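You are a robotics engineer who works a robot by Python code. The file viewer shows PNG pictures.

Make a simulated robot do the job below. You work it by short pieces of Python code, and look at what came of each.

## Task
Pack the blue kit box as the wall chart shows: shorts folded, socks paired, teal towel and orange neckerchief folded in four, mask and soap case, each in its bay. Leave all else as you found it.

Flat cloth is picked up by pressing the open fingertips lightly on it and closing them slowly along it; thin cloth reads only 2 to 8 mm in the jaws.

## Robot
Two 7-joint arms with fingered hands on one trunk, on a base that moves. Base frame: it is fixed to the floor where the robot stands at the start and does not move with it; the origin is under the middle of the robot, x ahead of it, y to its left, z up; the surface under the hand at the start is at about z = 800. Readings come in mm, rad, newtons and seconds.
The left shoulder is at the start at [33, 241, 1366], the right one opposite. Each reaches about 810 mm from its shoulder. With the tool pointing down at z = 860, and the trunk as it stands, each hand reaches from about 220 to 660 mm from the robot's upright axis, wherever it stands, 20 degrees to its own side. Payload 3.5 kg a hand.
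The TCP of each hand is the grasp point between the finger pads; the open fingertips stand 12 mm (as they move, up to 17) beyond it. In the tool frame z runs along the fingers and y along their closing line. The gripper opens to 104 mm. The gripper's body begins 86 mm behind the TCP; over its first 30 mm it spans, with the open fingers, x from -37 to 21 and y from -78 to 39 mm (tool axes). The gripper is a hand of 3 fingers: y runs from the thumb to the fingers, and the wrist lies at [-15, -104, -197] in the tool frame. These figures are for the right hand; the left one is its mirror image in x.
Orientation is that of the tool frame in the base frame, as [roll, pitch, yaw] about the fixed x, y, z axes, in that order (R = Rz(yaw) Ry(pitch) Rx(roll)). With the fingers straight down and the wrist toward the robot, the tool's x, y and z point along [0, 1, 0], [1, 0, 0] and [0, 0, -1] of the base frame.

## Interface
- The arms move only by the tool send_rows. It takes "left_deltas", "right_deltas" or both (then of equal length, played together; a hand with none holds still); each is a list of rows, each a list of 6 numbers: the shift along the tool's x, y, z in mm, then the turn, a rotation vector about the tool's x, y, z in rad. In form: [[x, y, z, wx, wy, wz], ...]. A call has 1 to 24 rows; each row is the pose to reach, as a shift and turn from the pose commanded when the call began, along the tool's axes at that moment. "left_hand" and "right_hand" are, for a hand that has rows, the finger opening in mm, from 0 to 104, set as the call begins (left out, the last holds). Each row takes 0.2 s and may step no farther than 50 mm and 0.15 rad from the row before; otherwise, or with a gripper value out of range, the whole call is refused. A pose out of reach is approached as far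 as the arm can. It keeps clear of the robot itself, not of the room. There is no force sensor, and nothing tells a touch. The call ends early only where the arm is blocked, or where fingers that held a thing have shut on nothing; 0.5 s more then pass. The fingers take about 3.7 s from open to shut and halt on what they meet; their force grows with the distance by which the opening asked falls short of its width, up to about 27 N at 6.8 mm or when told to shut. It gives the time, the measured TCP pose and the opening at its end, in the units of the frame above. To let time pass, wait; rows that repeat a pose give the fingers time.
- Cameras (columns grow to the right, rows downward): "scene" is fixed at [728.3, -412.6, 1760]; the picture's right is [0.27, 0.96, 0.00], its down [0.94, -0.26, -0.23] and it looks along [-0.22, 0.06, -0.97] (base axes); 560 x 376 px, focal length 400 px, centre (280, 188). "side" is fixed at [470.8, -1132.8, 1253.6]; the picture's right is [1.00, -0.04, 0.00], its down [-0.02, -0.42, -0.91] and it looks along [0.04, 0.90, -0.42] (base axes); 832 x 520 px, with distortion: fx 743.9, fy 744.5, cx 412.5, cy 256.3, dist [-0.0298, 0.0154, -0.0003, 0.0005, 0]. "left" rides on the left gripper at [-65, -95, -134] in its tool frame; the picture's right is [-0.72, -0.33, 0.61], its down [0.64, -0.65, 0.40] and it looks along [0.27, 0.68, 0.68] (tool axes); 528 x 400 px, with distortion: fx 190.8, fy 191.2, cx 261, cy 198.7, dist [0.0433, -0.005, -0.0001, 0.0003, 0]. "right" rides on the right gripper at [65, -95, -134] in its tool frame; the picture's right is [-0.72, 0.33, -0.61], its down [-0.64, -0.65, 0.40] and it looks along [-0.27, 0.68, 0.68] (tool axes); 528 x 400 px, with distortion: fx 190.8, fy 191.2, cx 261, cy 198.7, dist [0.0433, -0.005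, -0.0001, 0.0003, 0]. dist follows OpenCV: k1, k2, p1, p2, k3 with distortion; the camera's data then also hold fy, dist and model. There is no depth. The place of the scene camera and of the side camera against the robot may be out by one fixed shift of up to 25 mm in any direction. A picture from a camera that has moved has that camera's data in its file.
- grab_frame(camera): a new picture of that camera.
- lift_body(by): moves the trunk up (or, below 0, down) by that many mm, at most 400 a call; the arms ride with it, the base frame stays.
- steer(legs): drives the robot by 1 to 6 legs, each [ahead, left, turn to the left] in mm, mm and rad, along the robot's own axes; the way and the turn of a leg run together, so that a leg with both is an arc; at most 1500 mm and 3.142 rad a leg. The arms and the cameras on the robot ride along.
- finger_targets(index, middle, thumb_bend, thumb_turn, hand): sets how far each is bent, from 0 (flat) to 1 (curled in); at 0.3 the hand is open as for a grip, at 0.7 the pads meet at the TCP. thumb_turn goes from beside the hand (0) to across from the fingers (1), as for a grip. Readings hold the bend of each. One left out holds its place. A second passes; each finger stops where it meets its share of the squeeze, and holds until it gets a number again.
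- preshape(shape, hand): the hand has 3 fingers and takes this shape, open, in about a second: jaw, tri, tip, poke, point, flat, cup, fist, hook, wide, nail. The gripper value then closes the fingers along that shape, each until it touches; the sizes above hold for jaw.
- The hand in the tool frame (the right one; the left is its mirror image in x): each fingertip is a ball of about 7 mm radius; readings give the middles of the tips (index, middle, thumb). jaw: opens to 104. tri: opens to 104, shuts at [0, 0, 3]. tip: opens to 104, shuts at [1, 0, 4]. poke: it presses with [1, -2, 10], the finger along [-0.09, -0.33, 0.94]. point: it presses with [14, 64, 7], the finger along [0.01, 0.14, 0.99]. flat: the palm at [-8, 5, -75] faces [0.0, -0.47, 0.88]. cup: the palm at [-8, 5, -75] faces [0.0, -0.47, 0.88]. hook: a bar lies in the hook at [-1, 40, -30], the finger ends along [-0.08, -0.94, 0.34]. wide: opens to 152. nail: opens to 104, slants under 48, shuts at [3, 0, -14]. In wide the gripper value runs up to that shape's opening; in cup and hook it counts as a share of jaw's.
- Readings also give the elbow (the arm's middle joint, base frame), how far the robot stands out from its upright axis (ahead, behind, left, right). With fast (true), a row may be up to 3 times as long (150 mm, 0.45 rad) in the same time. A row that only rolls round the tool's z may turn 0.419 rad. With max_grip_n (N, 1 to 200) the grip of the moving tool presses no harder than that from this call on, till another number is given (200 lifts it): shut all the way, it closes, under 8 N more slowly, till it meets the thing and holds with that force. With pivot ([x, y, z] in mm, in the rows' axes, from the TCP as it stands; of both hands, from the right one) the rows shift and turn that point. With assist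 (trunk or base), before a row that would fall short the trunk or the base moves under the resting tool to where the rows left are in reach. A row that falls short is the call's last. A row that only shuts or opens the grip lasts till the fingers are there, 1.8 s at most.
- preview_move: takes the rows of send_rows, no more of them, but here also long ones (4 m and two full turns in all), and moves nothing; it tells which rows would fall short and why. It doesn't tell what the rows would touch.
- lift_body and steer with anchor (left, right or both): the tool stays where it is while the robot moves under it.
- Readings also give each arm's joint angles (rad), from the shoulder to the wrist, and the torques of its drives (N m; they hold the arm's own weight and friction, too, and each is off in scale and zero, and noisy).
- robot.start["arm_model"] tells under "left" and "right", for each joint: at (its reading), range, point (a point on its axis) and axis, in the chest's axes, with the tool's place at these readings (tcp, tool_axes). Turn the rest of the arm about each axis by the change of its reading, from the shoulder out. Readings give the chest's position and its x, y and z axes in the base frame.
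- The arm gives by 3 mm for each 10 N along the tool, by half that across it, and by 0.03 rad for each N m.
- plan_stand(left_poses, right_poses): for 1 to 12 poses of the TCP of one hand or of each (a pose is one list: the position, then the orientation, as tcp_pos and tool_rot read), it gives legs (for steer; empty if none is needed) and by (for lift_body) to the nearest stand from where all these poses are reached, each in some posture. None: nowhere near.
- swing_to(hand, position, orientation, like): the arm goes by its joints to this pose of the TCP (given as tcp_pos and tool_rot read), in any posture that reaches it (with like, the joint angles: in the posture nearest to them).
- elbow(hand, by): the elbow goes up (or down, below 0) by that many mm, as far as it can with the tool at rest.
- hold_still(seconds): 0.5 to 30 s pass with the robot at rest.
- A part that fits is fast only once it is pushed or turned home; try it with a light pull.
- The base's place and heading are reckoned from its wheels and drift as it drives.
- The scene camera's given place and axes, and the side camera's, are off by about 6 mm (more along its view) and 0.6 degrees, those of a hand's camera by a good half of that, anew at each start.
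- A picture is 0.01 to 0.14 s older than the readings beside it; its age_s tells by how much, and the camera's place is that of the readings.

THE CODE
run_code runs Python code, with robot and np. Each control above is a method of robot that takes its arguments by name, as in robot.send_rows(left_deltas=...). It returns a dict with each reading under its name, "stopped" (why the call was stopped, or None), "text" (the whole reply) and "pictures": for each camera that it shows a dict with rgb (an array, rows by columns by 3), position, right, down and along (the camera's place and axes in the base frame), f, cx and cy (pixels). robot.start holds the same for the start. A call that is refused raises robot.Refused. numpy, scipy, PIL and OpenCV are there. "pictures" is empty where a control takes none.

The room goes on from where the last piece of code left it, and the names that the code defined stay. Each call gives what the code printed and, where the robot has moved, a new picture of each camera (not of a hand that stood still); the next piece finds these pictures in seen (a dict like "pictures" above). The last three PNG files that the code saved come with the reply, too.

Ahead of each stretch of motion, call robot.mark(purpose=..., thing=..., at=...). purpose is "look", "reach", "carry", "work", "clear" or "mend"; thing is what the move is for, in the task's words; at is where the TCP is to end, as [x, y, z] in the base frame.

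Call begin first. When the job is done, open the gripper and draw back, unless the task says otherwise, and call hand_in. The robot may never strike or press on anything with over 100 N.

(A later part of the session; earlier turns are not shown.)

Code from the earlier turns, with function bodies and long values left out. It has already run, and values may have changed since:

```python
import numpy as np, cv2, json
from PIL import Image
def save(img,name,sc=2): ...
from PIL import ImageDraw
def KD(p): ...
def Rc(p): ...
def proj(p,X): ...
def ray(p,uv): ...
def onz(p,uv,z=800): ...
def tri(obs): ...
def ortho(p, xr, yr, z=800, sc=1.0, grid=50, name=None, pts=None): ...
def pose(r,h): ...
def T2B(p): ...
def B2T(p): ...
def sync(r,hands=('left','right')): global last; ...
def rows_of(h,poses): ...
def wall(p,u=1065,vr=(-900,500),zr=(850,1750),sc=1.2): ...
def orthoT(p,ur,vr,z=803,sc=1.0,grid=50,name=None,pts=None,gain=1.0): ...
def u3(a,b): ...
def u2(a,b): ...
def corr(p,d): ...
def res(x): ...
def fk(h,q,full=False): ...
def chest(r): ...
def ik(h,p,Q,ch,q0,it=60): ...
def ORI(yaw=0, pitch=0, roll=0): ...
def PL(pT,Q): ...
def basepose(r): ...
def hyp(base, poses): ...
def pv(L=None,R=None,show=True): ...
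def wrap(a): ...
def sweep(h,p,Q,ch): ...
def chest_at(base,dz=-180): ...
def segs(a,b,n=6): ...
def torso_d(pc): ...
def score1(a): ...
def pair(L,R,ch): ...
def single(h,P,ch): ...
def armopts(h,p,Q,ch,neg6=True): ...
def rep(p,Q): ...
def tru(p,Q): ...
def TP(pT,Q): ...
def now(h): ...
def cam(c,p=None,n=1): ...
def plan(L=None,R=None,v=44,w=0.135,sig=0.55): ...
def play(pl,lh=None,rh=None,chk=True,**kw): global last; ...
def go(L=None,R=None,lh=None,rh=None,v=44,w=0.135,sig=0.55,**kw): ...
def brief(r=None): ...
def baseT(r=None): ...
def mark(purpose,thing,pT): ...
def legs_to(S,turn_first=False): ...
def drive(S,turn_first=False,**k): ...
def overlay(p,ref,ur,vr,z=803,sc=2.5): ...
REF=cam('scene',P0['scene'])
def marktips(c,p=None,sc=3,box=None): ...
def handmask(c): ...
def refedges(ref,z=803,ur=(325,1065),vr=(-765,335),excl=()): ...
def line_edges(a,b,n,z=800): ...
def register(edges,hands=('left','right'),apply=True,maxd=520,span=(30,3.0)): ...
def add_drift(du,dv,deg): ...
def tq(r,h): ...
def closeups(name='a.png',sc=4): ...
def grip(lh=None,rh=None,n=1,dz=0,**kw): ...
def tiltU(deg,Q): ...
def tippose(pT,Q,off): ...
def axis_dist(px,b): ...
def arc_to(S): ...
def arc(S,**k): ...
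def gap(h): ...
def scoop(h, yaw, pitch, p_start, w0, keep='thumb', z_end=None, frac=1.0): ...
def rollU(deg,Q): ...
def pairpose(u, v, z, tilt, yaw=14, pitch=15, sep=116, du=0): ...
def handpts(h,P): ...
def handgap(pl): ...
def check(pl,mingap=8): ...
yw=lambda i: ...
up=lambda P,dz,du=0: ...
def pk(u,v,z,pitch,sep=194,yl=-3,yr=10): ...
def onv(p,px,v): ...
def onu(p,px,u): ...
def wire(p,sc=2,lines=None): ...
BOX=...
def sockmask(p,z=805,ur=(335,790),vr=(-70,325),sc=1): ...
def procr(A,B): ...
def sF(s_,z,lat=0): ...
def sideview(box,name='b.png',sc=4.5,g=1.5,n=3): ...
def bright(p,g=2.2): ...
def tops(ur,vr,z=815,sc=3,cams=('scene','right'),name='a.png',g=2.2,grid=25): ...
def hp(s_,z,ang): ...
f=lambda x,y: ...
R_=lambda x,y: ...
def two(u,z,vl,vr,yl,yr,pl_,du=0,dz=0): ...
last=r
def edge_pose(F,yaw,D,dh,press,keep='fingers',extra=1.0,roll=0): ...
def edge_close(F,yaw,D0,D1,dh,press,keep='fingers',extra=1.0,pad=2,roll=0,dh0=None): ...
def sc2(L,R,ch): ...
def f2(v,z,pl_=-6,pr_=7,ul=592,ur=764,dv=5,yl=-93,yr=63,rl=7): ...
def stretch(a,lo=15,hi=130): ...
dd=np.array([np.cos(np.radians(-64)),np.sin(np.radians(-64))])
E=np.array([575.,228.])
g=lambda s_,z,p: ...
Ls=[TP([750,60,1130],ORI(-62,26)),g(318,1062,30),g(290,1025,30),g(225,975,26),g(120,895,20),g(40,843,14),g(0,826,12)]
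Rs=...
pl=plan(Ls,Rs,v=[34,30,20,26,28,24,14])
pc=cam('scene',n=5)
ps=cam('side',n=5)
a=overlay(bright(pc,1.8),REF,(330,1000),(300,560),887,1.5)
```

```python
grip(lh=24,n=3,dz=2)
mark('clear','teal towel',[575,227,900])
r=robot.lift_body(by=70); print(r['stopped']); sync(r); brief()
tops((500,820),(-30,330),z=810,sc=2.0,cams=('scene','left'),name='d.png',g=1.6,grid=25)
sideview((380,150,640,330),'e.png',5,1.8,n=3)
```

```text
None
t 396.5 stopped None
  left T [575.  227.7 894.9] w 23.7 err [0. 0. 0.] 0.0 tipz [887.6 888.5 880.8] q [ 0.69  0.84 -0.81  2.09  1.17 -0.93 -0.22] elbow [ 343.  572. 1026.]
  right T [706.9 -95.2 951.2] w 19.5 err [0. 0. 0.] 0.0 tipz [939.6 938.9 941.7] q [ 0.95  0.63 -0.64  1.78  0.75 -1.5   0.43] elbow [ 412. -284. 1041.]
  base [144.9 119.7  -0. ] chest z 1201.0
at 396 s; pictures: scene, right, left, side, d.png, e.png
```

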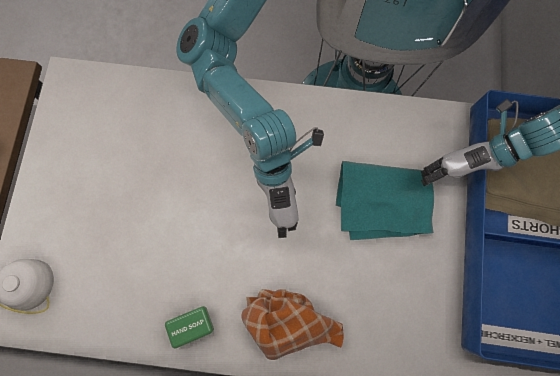

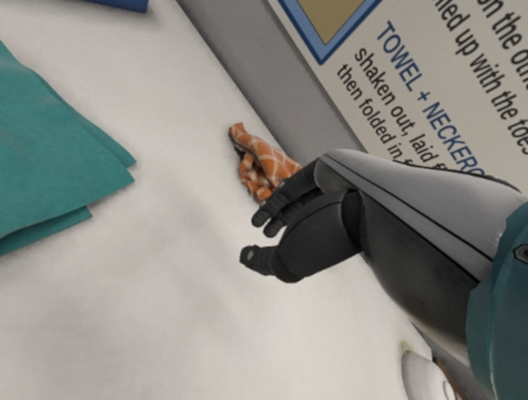

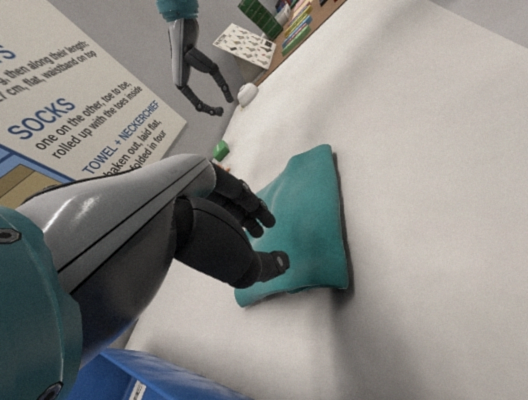

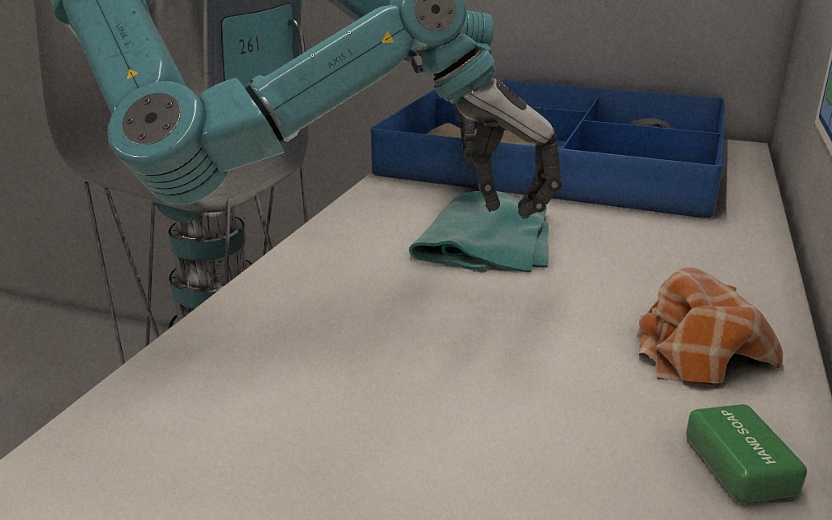

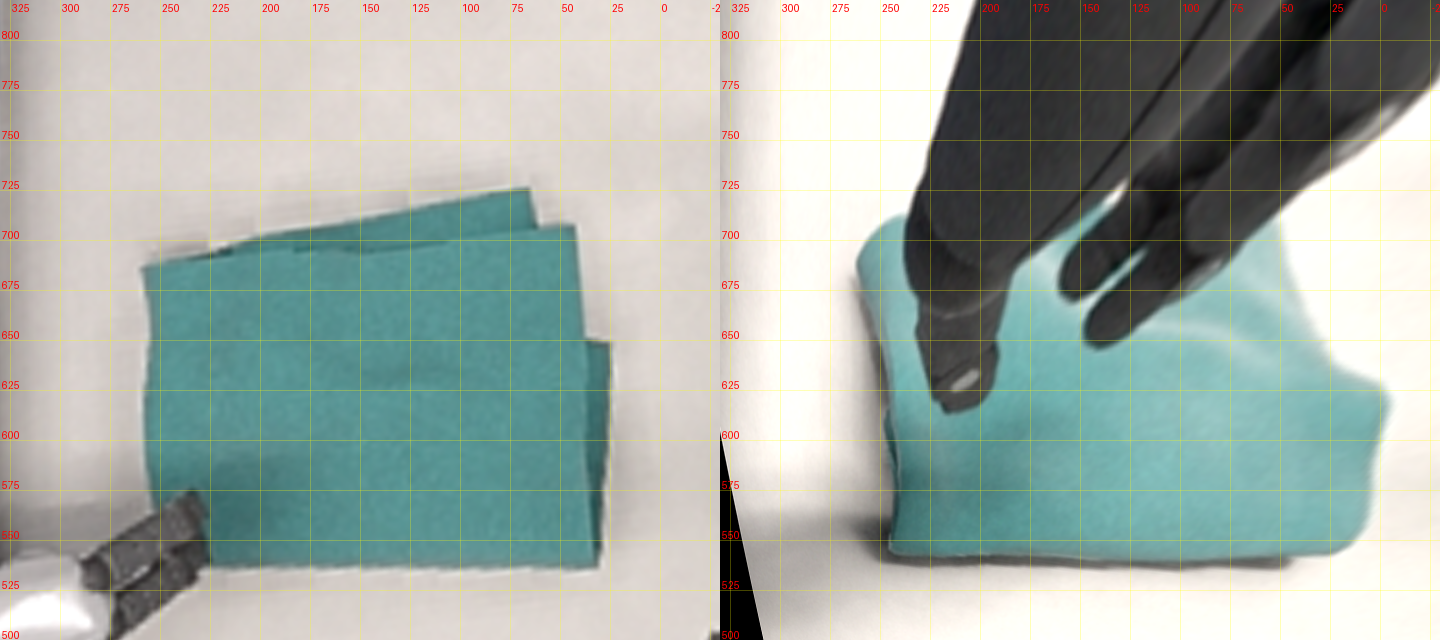

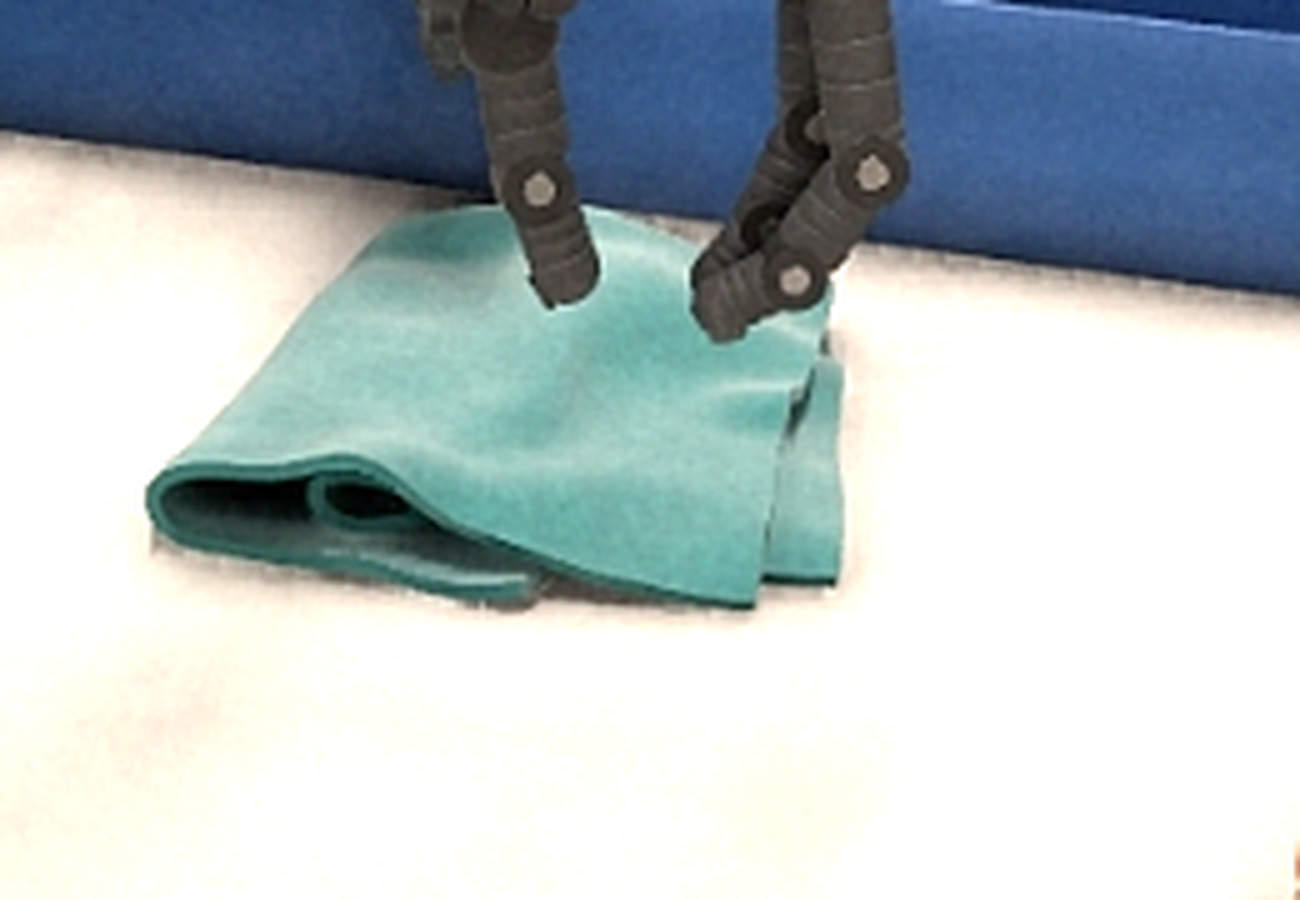

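```python
print(baseT()); print(now('left')); print(now('right'))
```

```text
<lambda> (P, dz, du=0)
[144.89858681 119.73998459  -0.00652525]
(array([574.99173275, 227.74288186, 894.9       ]), Rotation.from_matrix(array([[ 0.9978482 ,  0.06496615,  0.00885216],
                            [ 0.06537554, -0.97553741, -0.20988759],
                            [-0.00499998,  0.21001467, -0.97768545]])))
(array([706.88002037, -95.16547912, 951.2       ]), Rotation.from_matrix(array([[ 0.13991248,  0.98878005, -0.05233078],
                            [ 0.99016185, -0.13982341,  0.0053774 ],
                            [-0.002     , -0.05256831, -0.99861533]])))
at 396 s; pictures: none, as the robot has not moved
```

```python
tops((480,800),(-40,320),z=812,sc=2.5,cams=('scene','left','right'),name='a.png')
p=cam('scene'); save(p['rgb'],'b.png',2)
p=cam('side'); save(p['rgb'],'c.png',1.5)
```

```text
at 396 s; pictures: b.png, c.png
```

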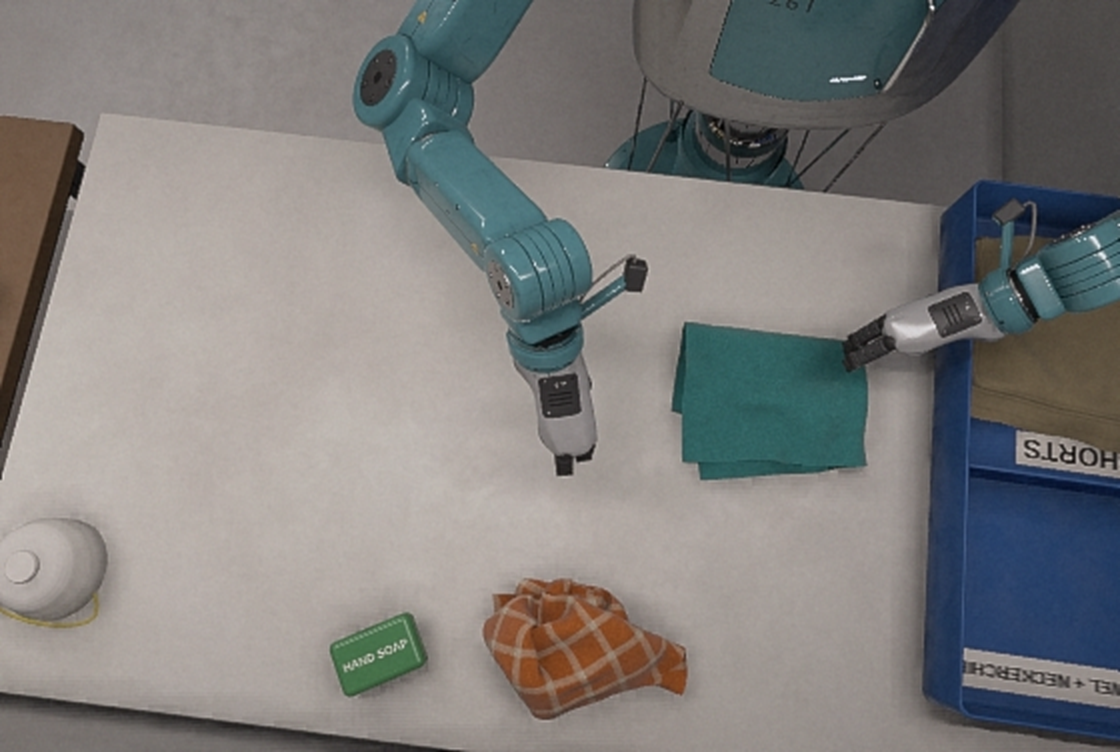

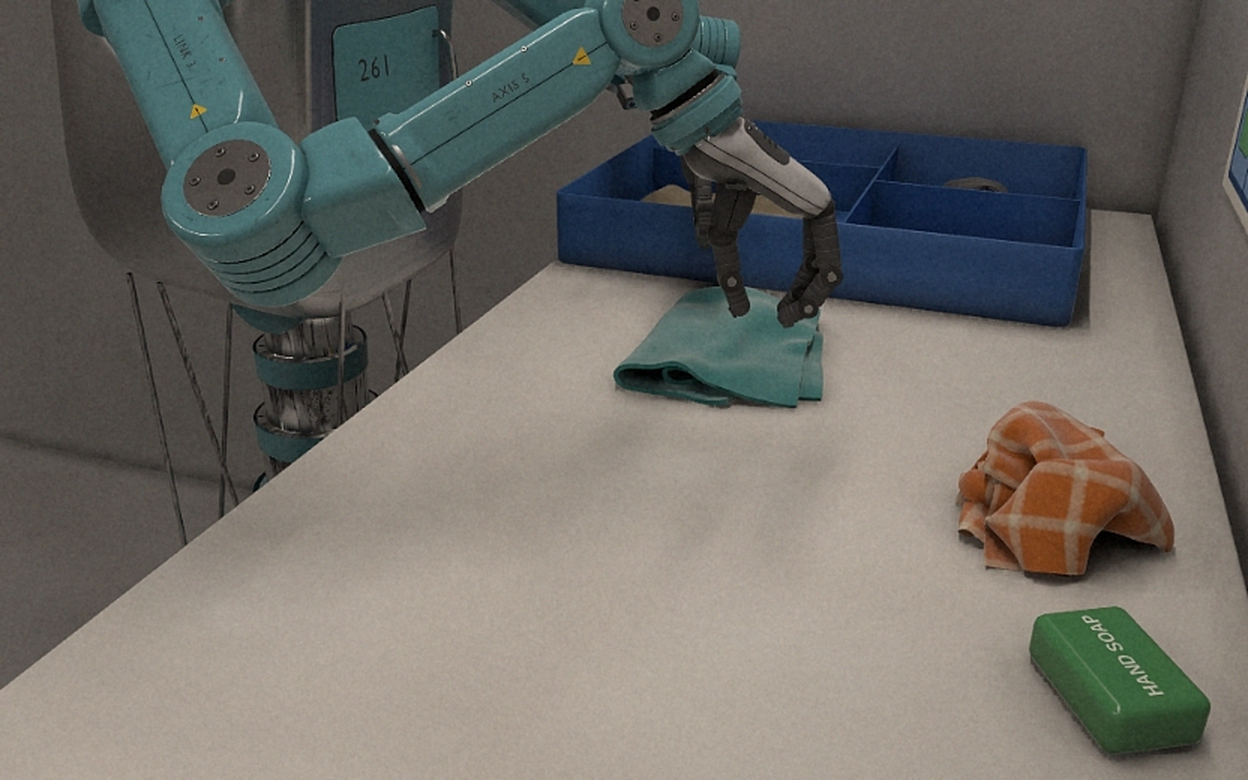

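```python
tops((500,780),(-10,300),z=810,sc=2.5,cams=('scene','right'),name='a.png')
sideview((395,175,565,285),'b.png',sc=7)
```

```text
at 396 s; pictures: a.png, b.png
```

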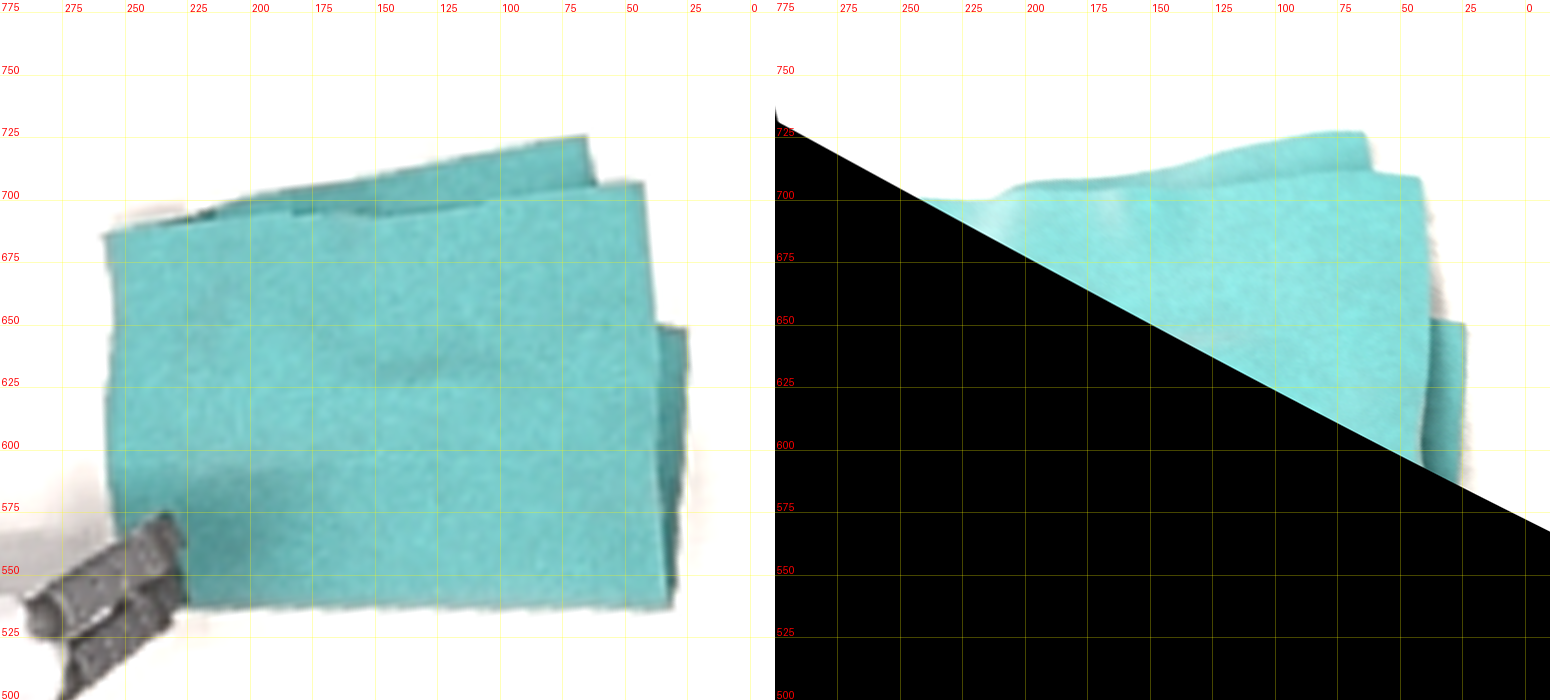

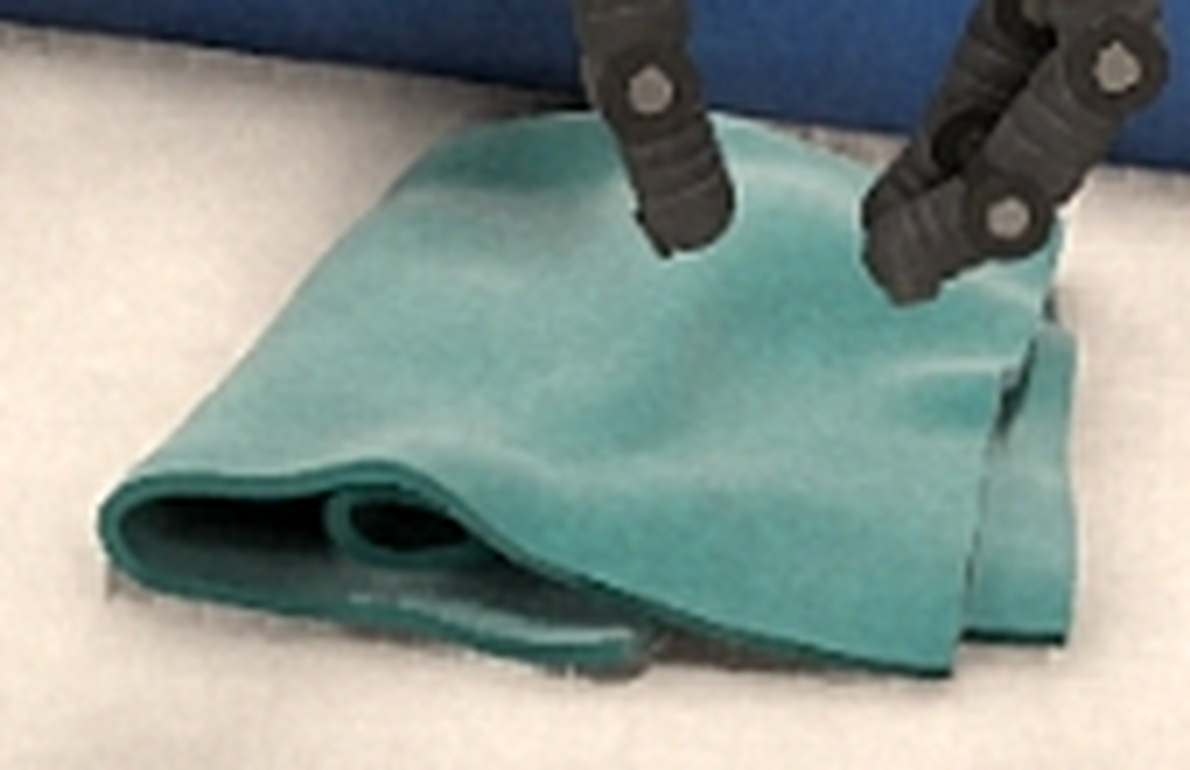

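```python
pL=cam('left',n=3); pR=cam('right',n=3)
print(B2T(pL['position']),B2T(pR['position']))
save(np.clip(pL['rgb']*1.3,0,255).astype(np.uint8),'a.png',2.6)
save(np.clip(pR['rgb']*1.3,0,255).astype(np.uint8),'b.png',2.6)
```

```text
[ 467.15371522  303.73000842 1007.73003544] [ 607.30091199  -53.11601437 1083.54474185]
at 396 s; pictures: a.png, b.png
```

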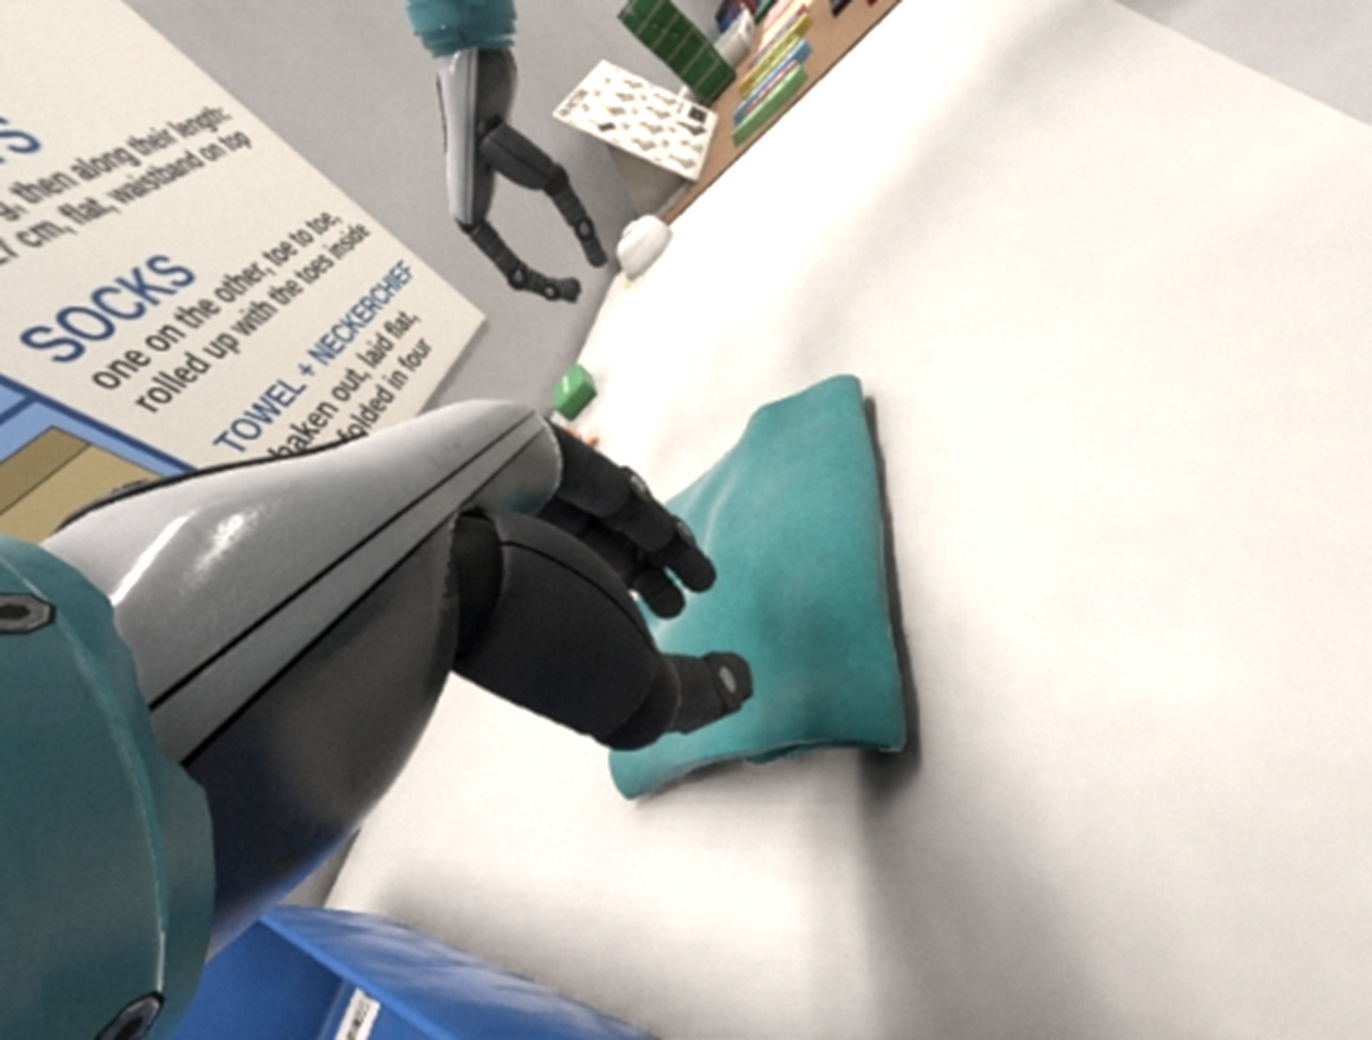

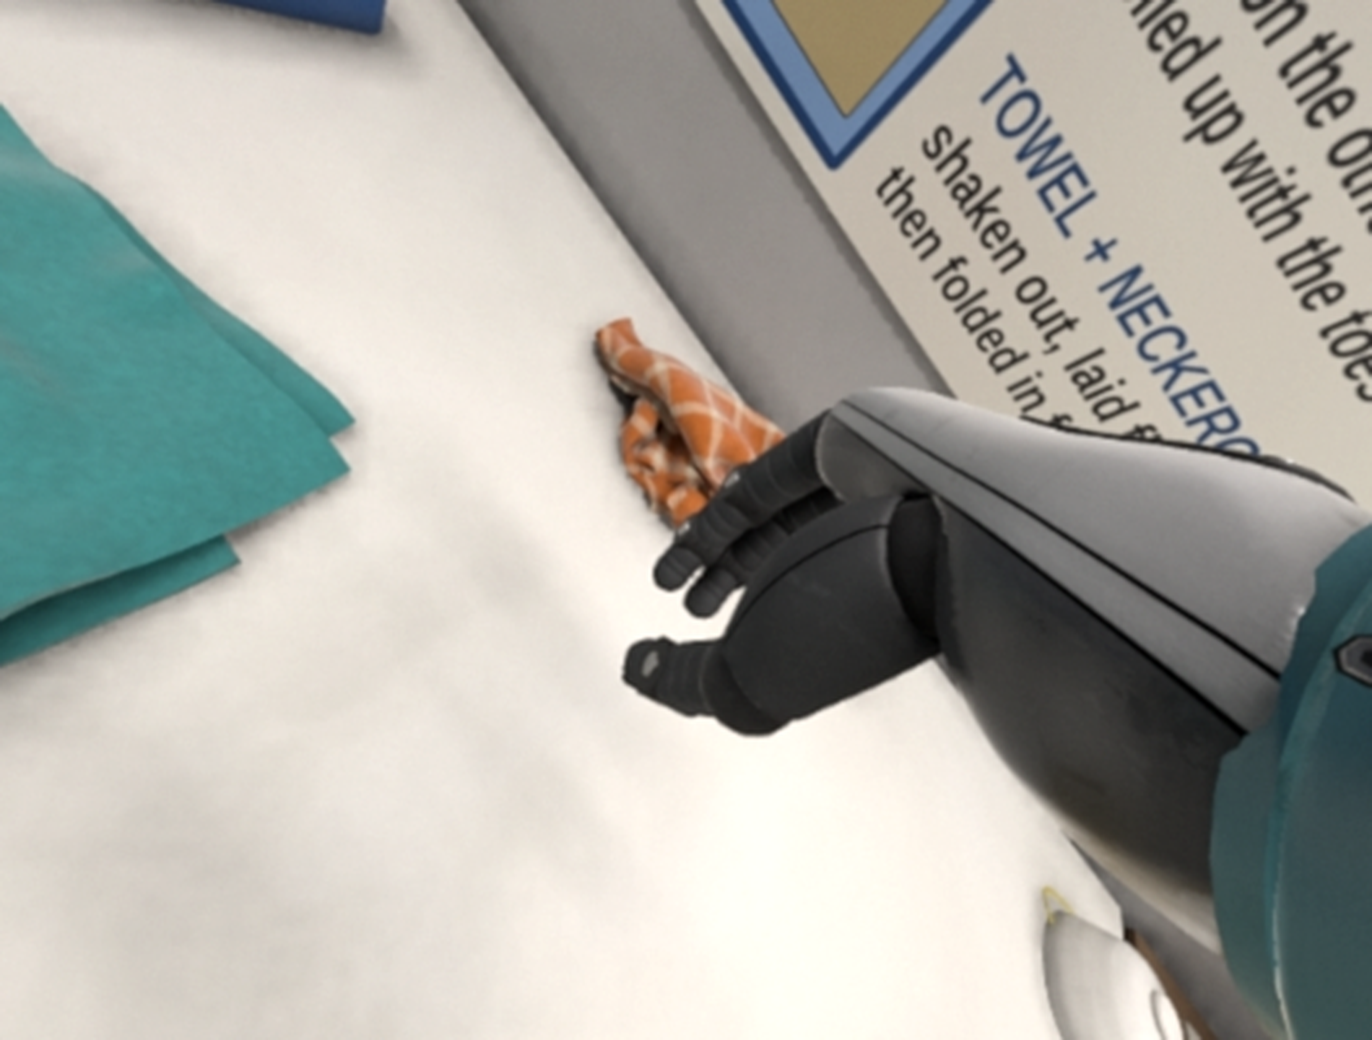

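```python
for uv in [(750,762),(900,748),(632,798),(612,755)]:
    for z in (805,815,825): print(uv,z,B2T(onz(pL,[np.array(uv)/2.6],z)[0]).round())
save(np.clip(pL['rgb'][255:330,215:370]*1.4,0,255).astype(np.uint8),'a.png',9)
tops((500,780),(150,320),z=812,sc=3.5,cams=('scene','left'),name='b.png',g=1.5)
```

```text
(750, 762) 805 [616. 246. 805.]
(750, 762) 815 [609. 249. 815.]
(750, 762) 825 [601. 252. 825.]
(900, 748) 805 [547. 243. 805.]
(900, 748) 815 [543. 246. 815.]
(900, 748) 825 [539. 249. 825.]
(632, 798) 805 [691. 261. 805.]
(632, 798) 815 [680. 263. 815.]
(632, 798) 825 [669. 265. 825.]
(612, 755) 805 [715. 239. 805.]
(612, 755) 815 [703. 242. 815.]
(612, 755) 825 [690. 245. 825.]
at 396 s; pictures: a.png, b.png
```

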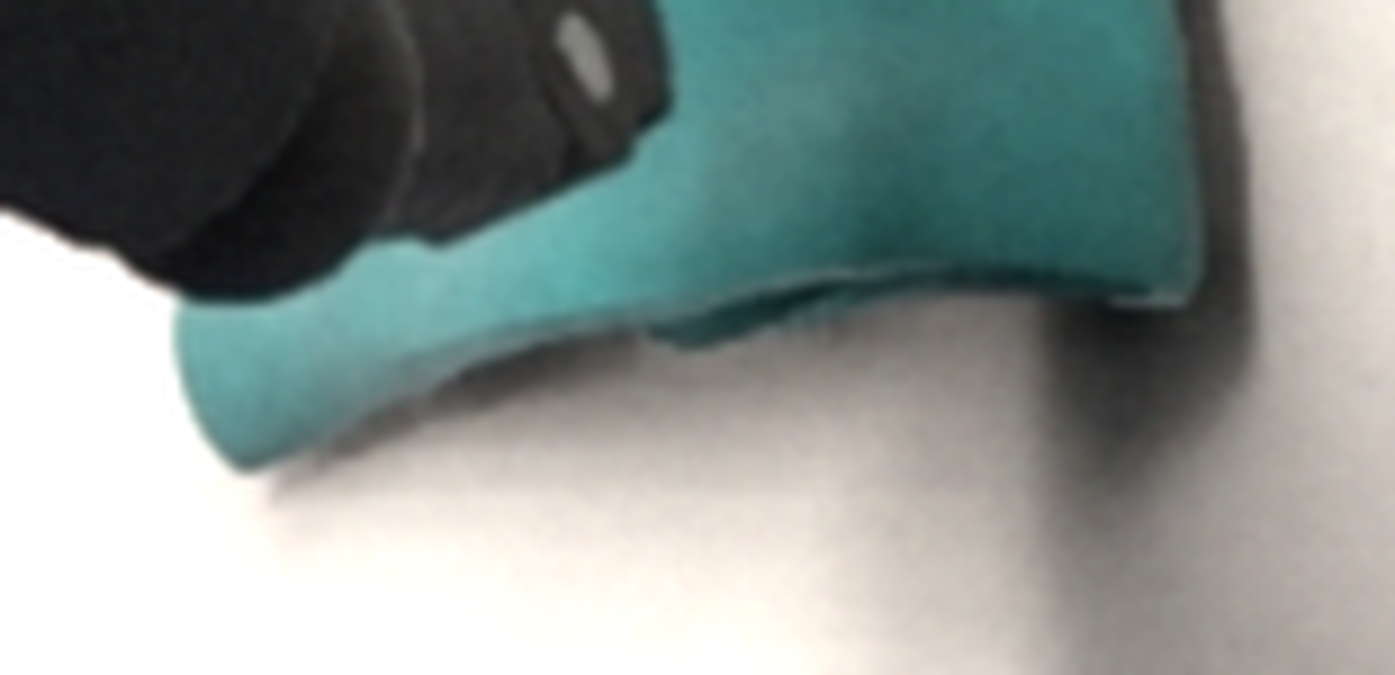

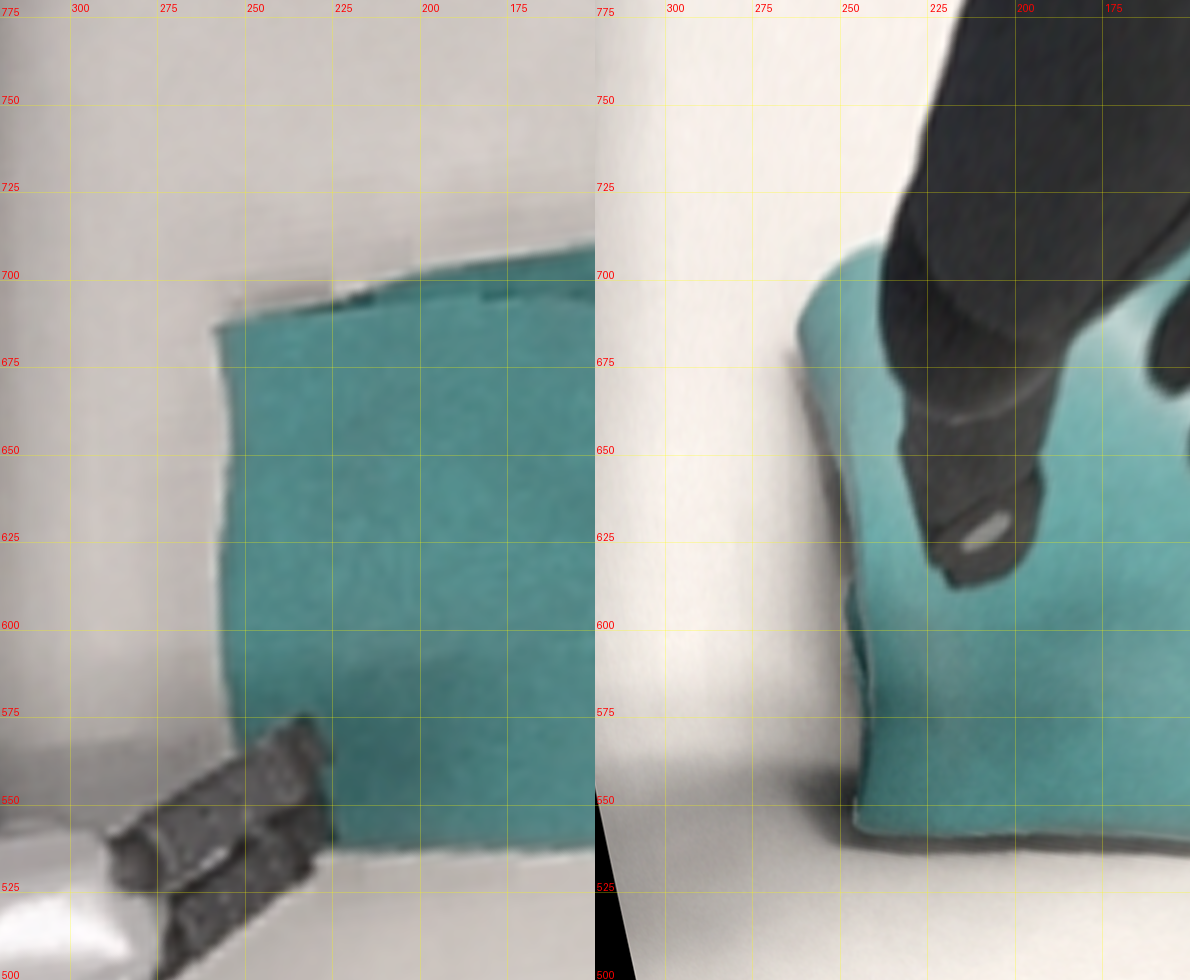

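```python
print(last['left_fingertips'],last['right_fingertips'])
for S in [(138,325,4),(135,325,8),(132,325,12)]:
  for dz in (-166,-220):
    ch=chest_at(S,dz)
    print(S,dz,'L',[(y,p,single('left',TP([835,562,825],ORI(y,p)),ch)[0]) for y in(-10,-30) for p in(0,10,20)])
    print('      R',[(y,p,single('right',TP([835,392,825],ORI(y,p)),ch)[0]) for y in(20,35,50) for p in(10,20,30)])
```

```text
[[-6.7, 18.8, 4.4], [10.7, 19.5, 3.5], [0.5, -19.8, 3.0]] [[6.0, 16.0, 3.8], [-10.9, 16.9, 4.4], [-0.5, -18.1, 3.5]]
(138, 325, 4) -166 L [(-10, 0, 36), (-10, 10, 105), (-10, 20, 85), (-30, 0, -999), (-30, 10, 32), (-30, 20, 64)]
      R [(20, 10, 7), (20, 20, 57), (20, 30, 54), (35, 10, -8), (35, 20, 40), (35, 30, 54), (50, 10, -999), (50, 20, -999), (50, 30, 1)]
(138, 325, 4) -220 L [(-10, 0, 113), (-10, 10, 111), (-10, 20, 85), (-30, 0, 55), (-30, 10, 111), (-30, 20, 85)]
      R [(20, 10, 79), (20, 20, 85), (20, 30, 54), (35, 10, 72), (35, 20, 85), (35, 30, 54), (50, 10, 24), (50, 20, 73), (50, 30, 54)]
(135, 325, 8) -166 L [(-10, 0, -999), (-10, 10, 49), (-10, 20, 85), (-30, 0, -999), (-30, 10, -999), (-30, 20, 11)]
      R [(20, 10, 49), (20, 20, 85), (20, 30, 54), (35, 10, 34), (35, 20, 81), (35, 30, 54), (50, 10, -999), (50, 20, 26), (50, 30, 41)]
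(135, 325, 8) -220 L [(-10, 0, 55), (-10, 10, 111), (-10, 20, 85), (-30, 0, -2), (-30, 10, 59), (-30, 20, 85)]
      R [(20, 10, 94), (20, 20, 85), (20, 30, 54), (35, 10, 99), (35, 20, 85), (35, 30, 54), (50, 10, 68), (50, 20, 85), (50, 30, 54)]
(132, 325, 12) -166 L [(-10, 0, -999), (-10, 10, -7), (-10, 20, 41), (-30, 0, -999), (-30, 10, -999), (-30, 20, -999)]
      R [(20, 10, 92), (20, 20, 85), (20, 30, 54), (35, 10, 76), (35, 20, 85), (35, 30, 54), (50, 10, 29), (50, 20, 67), (50, 30, 54)]
(132, 325, 12) -220 L [(-10, 0, -4), (-10, 10, 74), (-10, 20, 85), (-30, 0, -999), (-30, 10, 2), (-30, 20, 45)]
      R [(20, 10, 107), (20, 20, 85), (20, 30, 54), (35, 10, 111), (35, 20, 85), (35, 30, 54), (50, 10, 111), (50, 20, 85), (50, 30, 54)]
at 396 s; pictures: none, as the robot has not moved
```

```python
FL=[654,236,815]
PL0=edge_pose(FL,-20,60,-6.3,3.6,keep='thumb',extra=-1.0)
PR0=TP([694.5,70.4,809.3],ORI(48,0))
ch=chest_at(baseT(),-166)
print(sc2(PL0,PR0,ch), sc2(up(PL0,30),up(PR0,30),ch))
print(single('left',PL0,ch),single('right',PR0,ch))
pl=plan(L=[up(PL0,60,-20),up(PL0,30)],R=[TP([697,55,880],ORI(42,0)),up(PR0,26)],v=[17,12],w=0.09)
print(len(pl['left']),handgap(pl).round(),check(pl))
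mark('reach','teal towel',[694.5,70.4,809.3])
play(pl,lh=46,rh=95); brief(); print(last['right_fingertips'],last['left_fingertips'])
closeups('a.png')
```

```text
(60, 129, 117, 60) (60, 136, 126, 60)
(129, array([ 1.09,  0.55, -1.31,  1.62,  0.7 , -1.11,  0.76])) (117, array([ 1.53,  0.41, -1.96,  1.44,  1.13, -0.49,  0.49]))
15 [238. 226. 212. 200. 190. 169. 147. 125. 105.  86.  76.  70.  65.  61.  60.] True
t 399.9 stopped None
  left T [682.2 226.9 841.7] w 42.9 err [-0.2  1.2  1. ] 0.004 tipz [826.7 827.9 835.5] q [ 0.88  0.42 -0.89  1.64  0.57 -1.36  0.51] elbow [ 418.  462. 1002.]
  right T [693.7  70.4 835.7] w 96.6 err [-0.8 -0.   0.4] 0.005 tipz [824.4 824.2 825.9] q [ 0.89  0.33 -0.87  1.48  0.8  -1.13 -0.06] elbow [ 425. -198.  999.]
  base [144.8 119.7  -0. ] chest z 1201.1
[[5.9, 53.8, 4.1], [-10.6, 55.4, 4.3], [-0.2, -54.8, 3.0]] [[-5.8, 30.1, 4.3], [10.7, 30.0, 3.2], [0.2, -31.2, 3.1]]
at 400 s; pictures: scene, right, left, side, a.png
```

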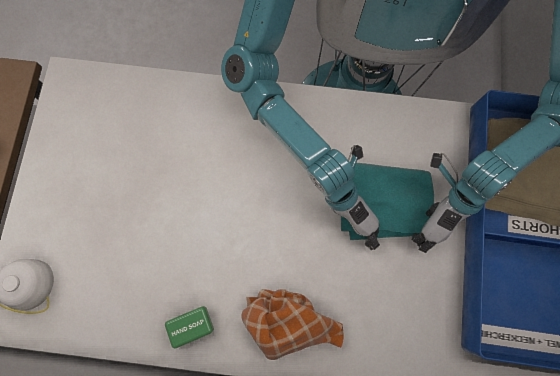

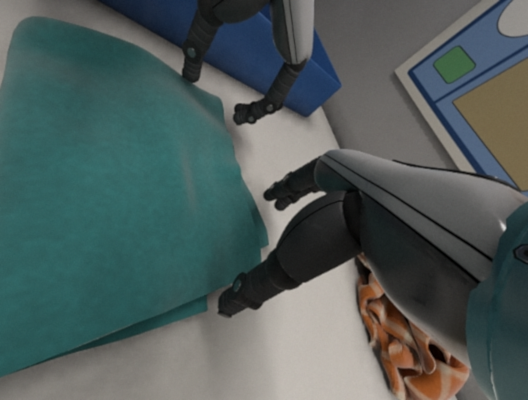

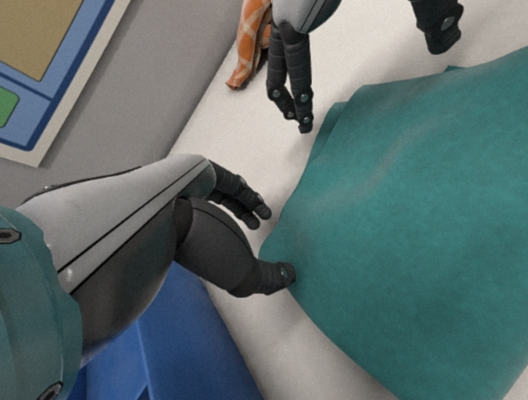

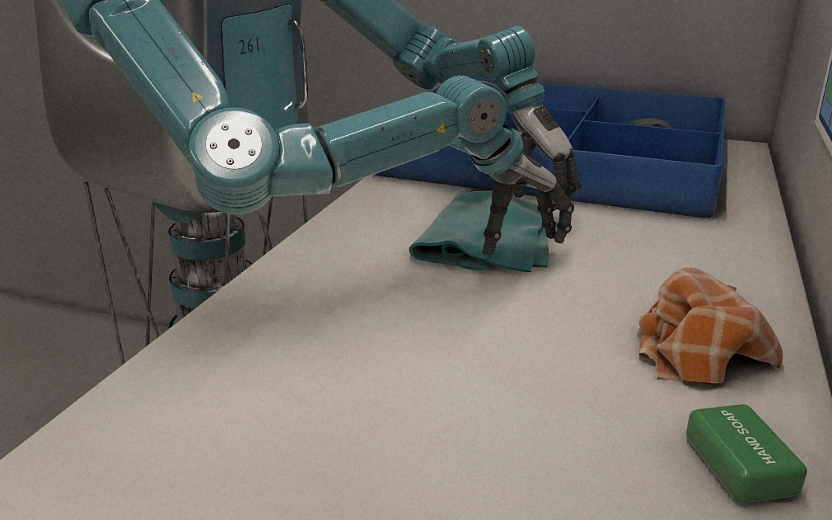

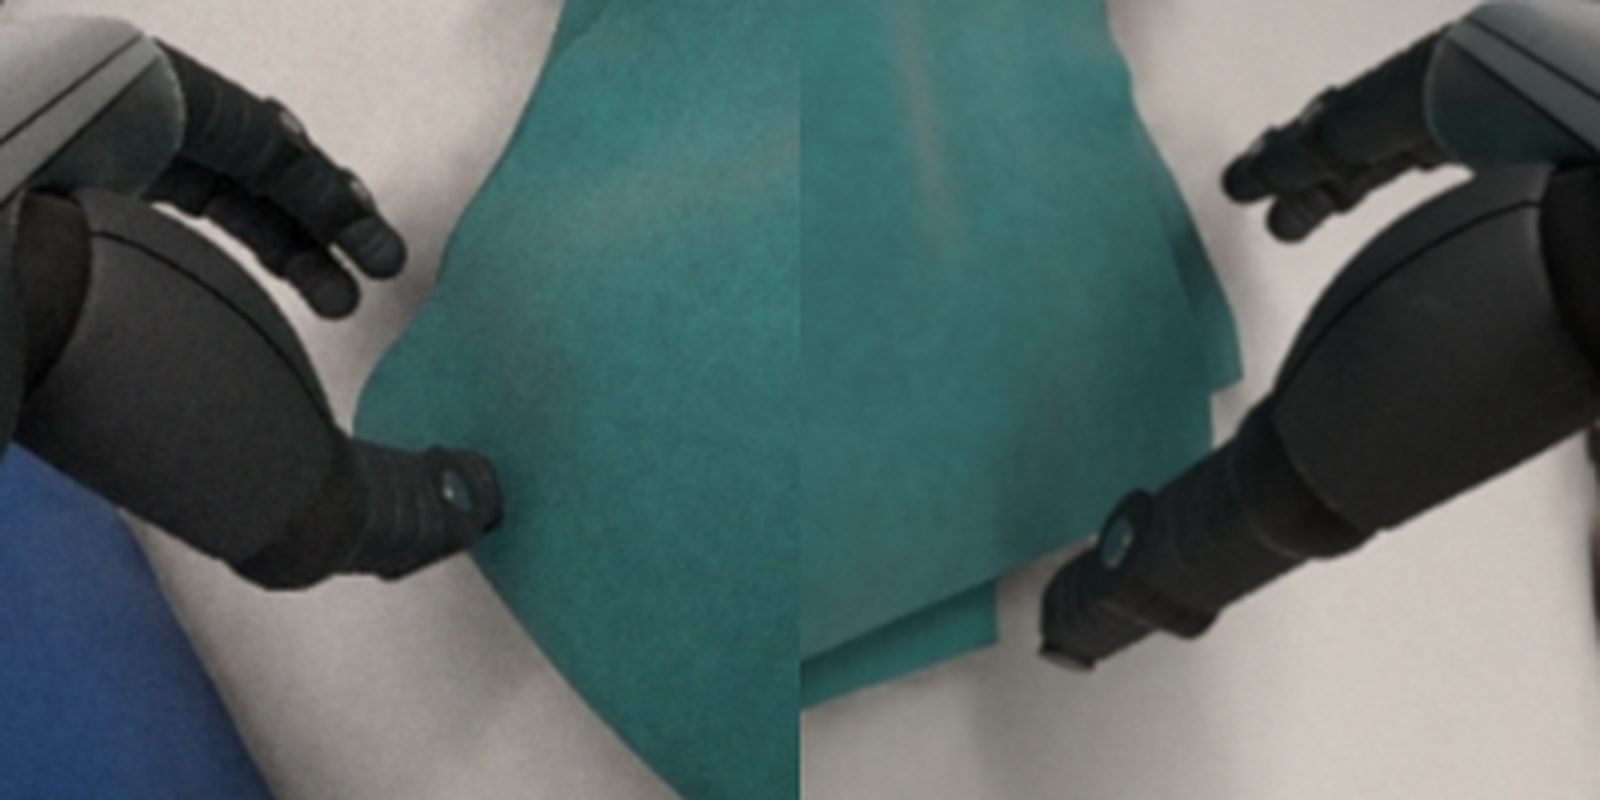

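```python
def landing(P,h,z=None):
    p,Q=tru(*P); t=B2T(p+Q.apply(np.array(last[h+'_fingertips']))); return t
def spots(c,pts,box,sc=5,g=1.5,rad=7):
    p=cam(c,n=3); x0,y0,x1,y1=box
    I=Image.fromarray(np.clip(p['rgb'][y0:y1,x0:x1]*g,0,255).astype(np.uint8)).resize(((x1-x0)*sc,(y1-y0)*sc),Image.LANCZOS); d=ImageDraw.Draw(I)
    for X in pts:
        a=np.linspace(0,2*np.pi,24); C=np.c_[X[0]+rad*np.cos(a),X[1]+rad*np.sin(a),np.full(24,X[2])]
        uv=(proj(p,T2B(C))-[x0,y0]+.5)*sc; d.line([tuple(q) for q in uv],fill=(255,255,0),width=1)
    return np.array(I)
tl=landing(PL0,'left'); tr_=landing(PR0,'right'); print(tl.round(1),tr_.round(1))
pts=[[*t[:2],802] for t in np.r_[tl[:2],tr_]]+[[*tl[2,:2],812]]
Image.fromarray(np.hstack([spots('left',pts,(230,70,390,330),4),spots('right',pts,(160,70,320,330),4)])).save('a.png')
```

```text
[[707.9 210.2 802.8]
 [713.6 225.7 803.9]
 [652.9 236.6 811.4]] [[726.1 114.3 805.2]
 [739.4 104.5 805. ]
 [658.   29.5 806.3]]
at 400 s; pictures: a.png
```

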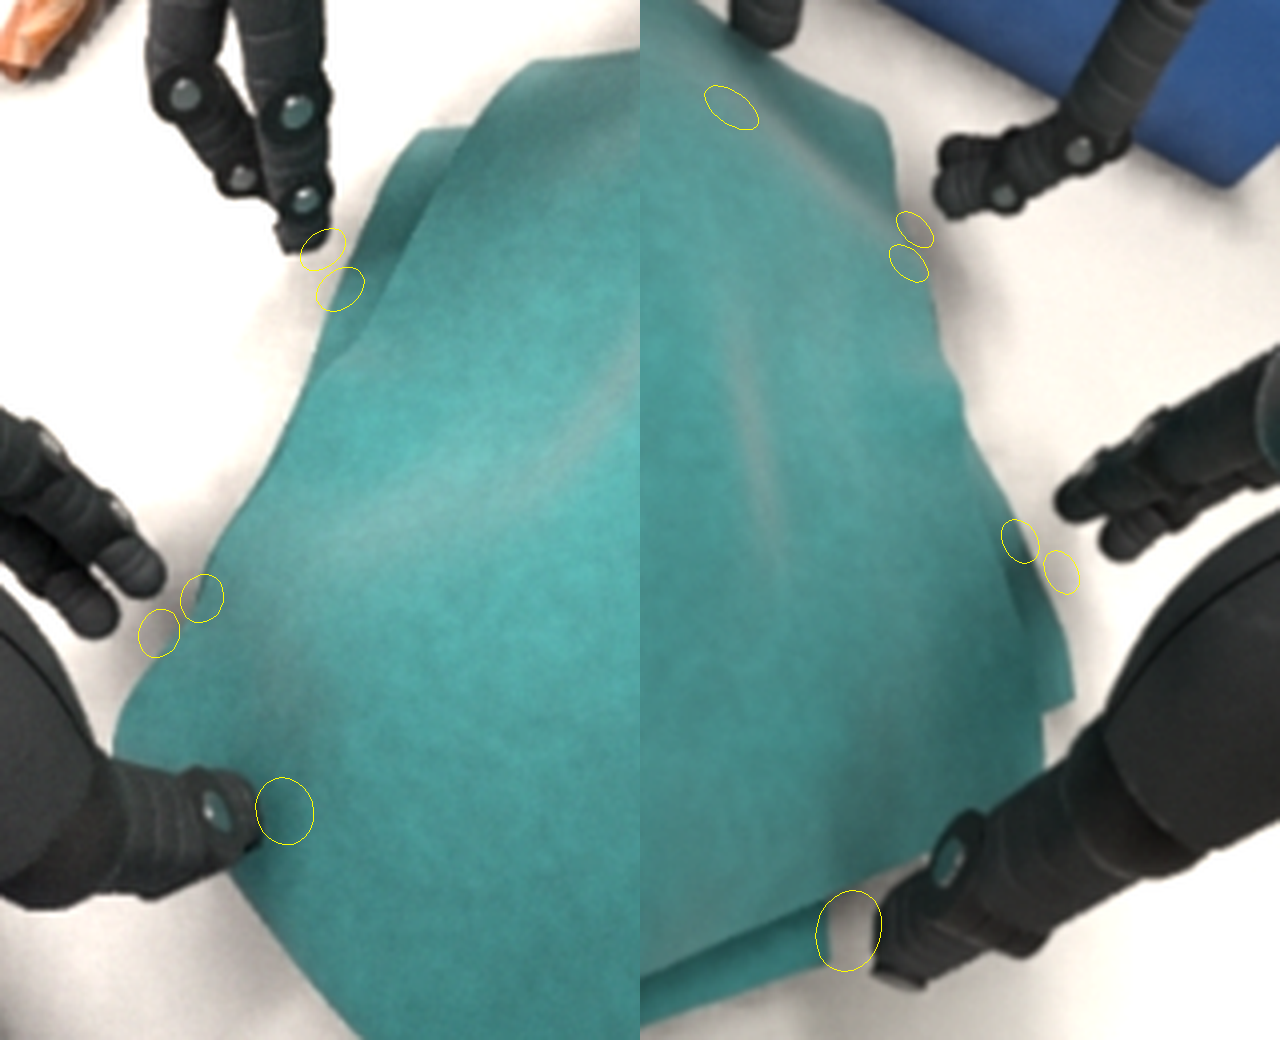

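```python
FL=[657,236,815]
PL0=edge_pose(FL,-20,60,-6.3,3.6,keep='thumb',extra=-1.0)
PR0=TP([697,72.5,809.3],ORI(48,0))
go(L=[PL0],R=[PR0],v=12)
cl=edge_close(FL,-20,60,22,-6.3,3.6,keep='thumb',extra=-1.0,pad=2,dh0=-6.3)
print(len(cl))
cl=cl+[cl[-1]]*(19-len(cl))
play({'left':cl,'right':[PR0]*19},lh=0,rh=0,chk=False)
brief(); print(gap('left'),gap('right')); closeups('a.png')
```

```text
9
t 405.5 stopped None
  left T [667.3 232.8 814.8] w 0.0 err [-0.4  0.7  3.9] 0.005 tipz [801.7 802.1 808.1] q [ 0.91  0.36 -0.91  1.49  0.65 -1.45  0.45] elbow [ 427.  445. 1004.]
  right T [697.2  73.1 812.2] w 37.1 err [0.2 0.6 2.9] 0.003 tipz [798.8 805.  807.4] q [ 0.87  0.31 -0.88  1.41  0.79 -1.06 -0.1 ] elbow [ 422. -192.  993.]
  base [144.9 119.7  -0. ] chest z 1201.2
[ 4.7  6.6 17.5 16.6] [34.1 -2.1 47.2  0.2]
at 406 s; pictures: scene, right, left, side, a.png
```

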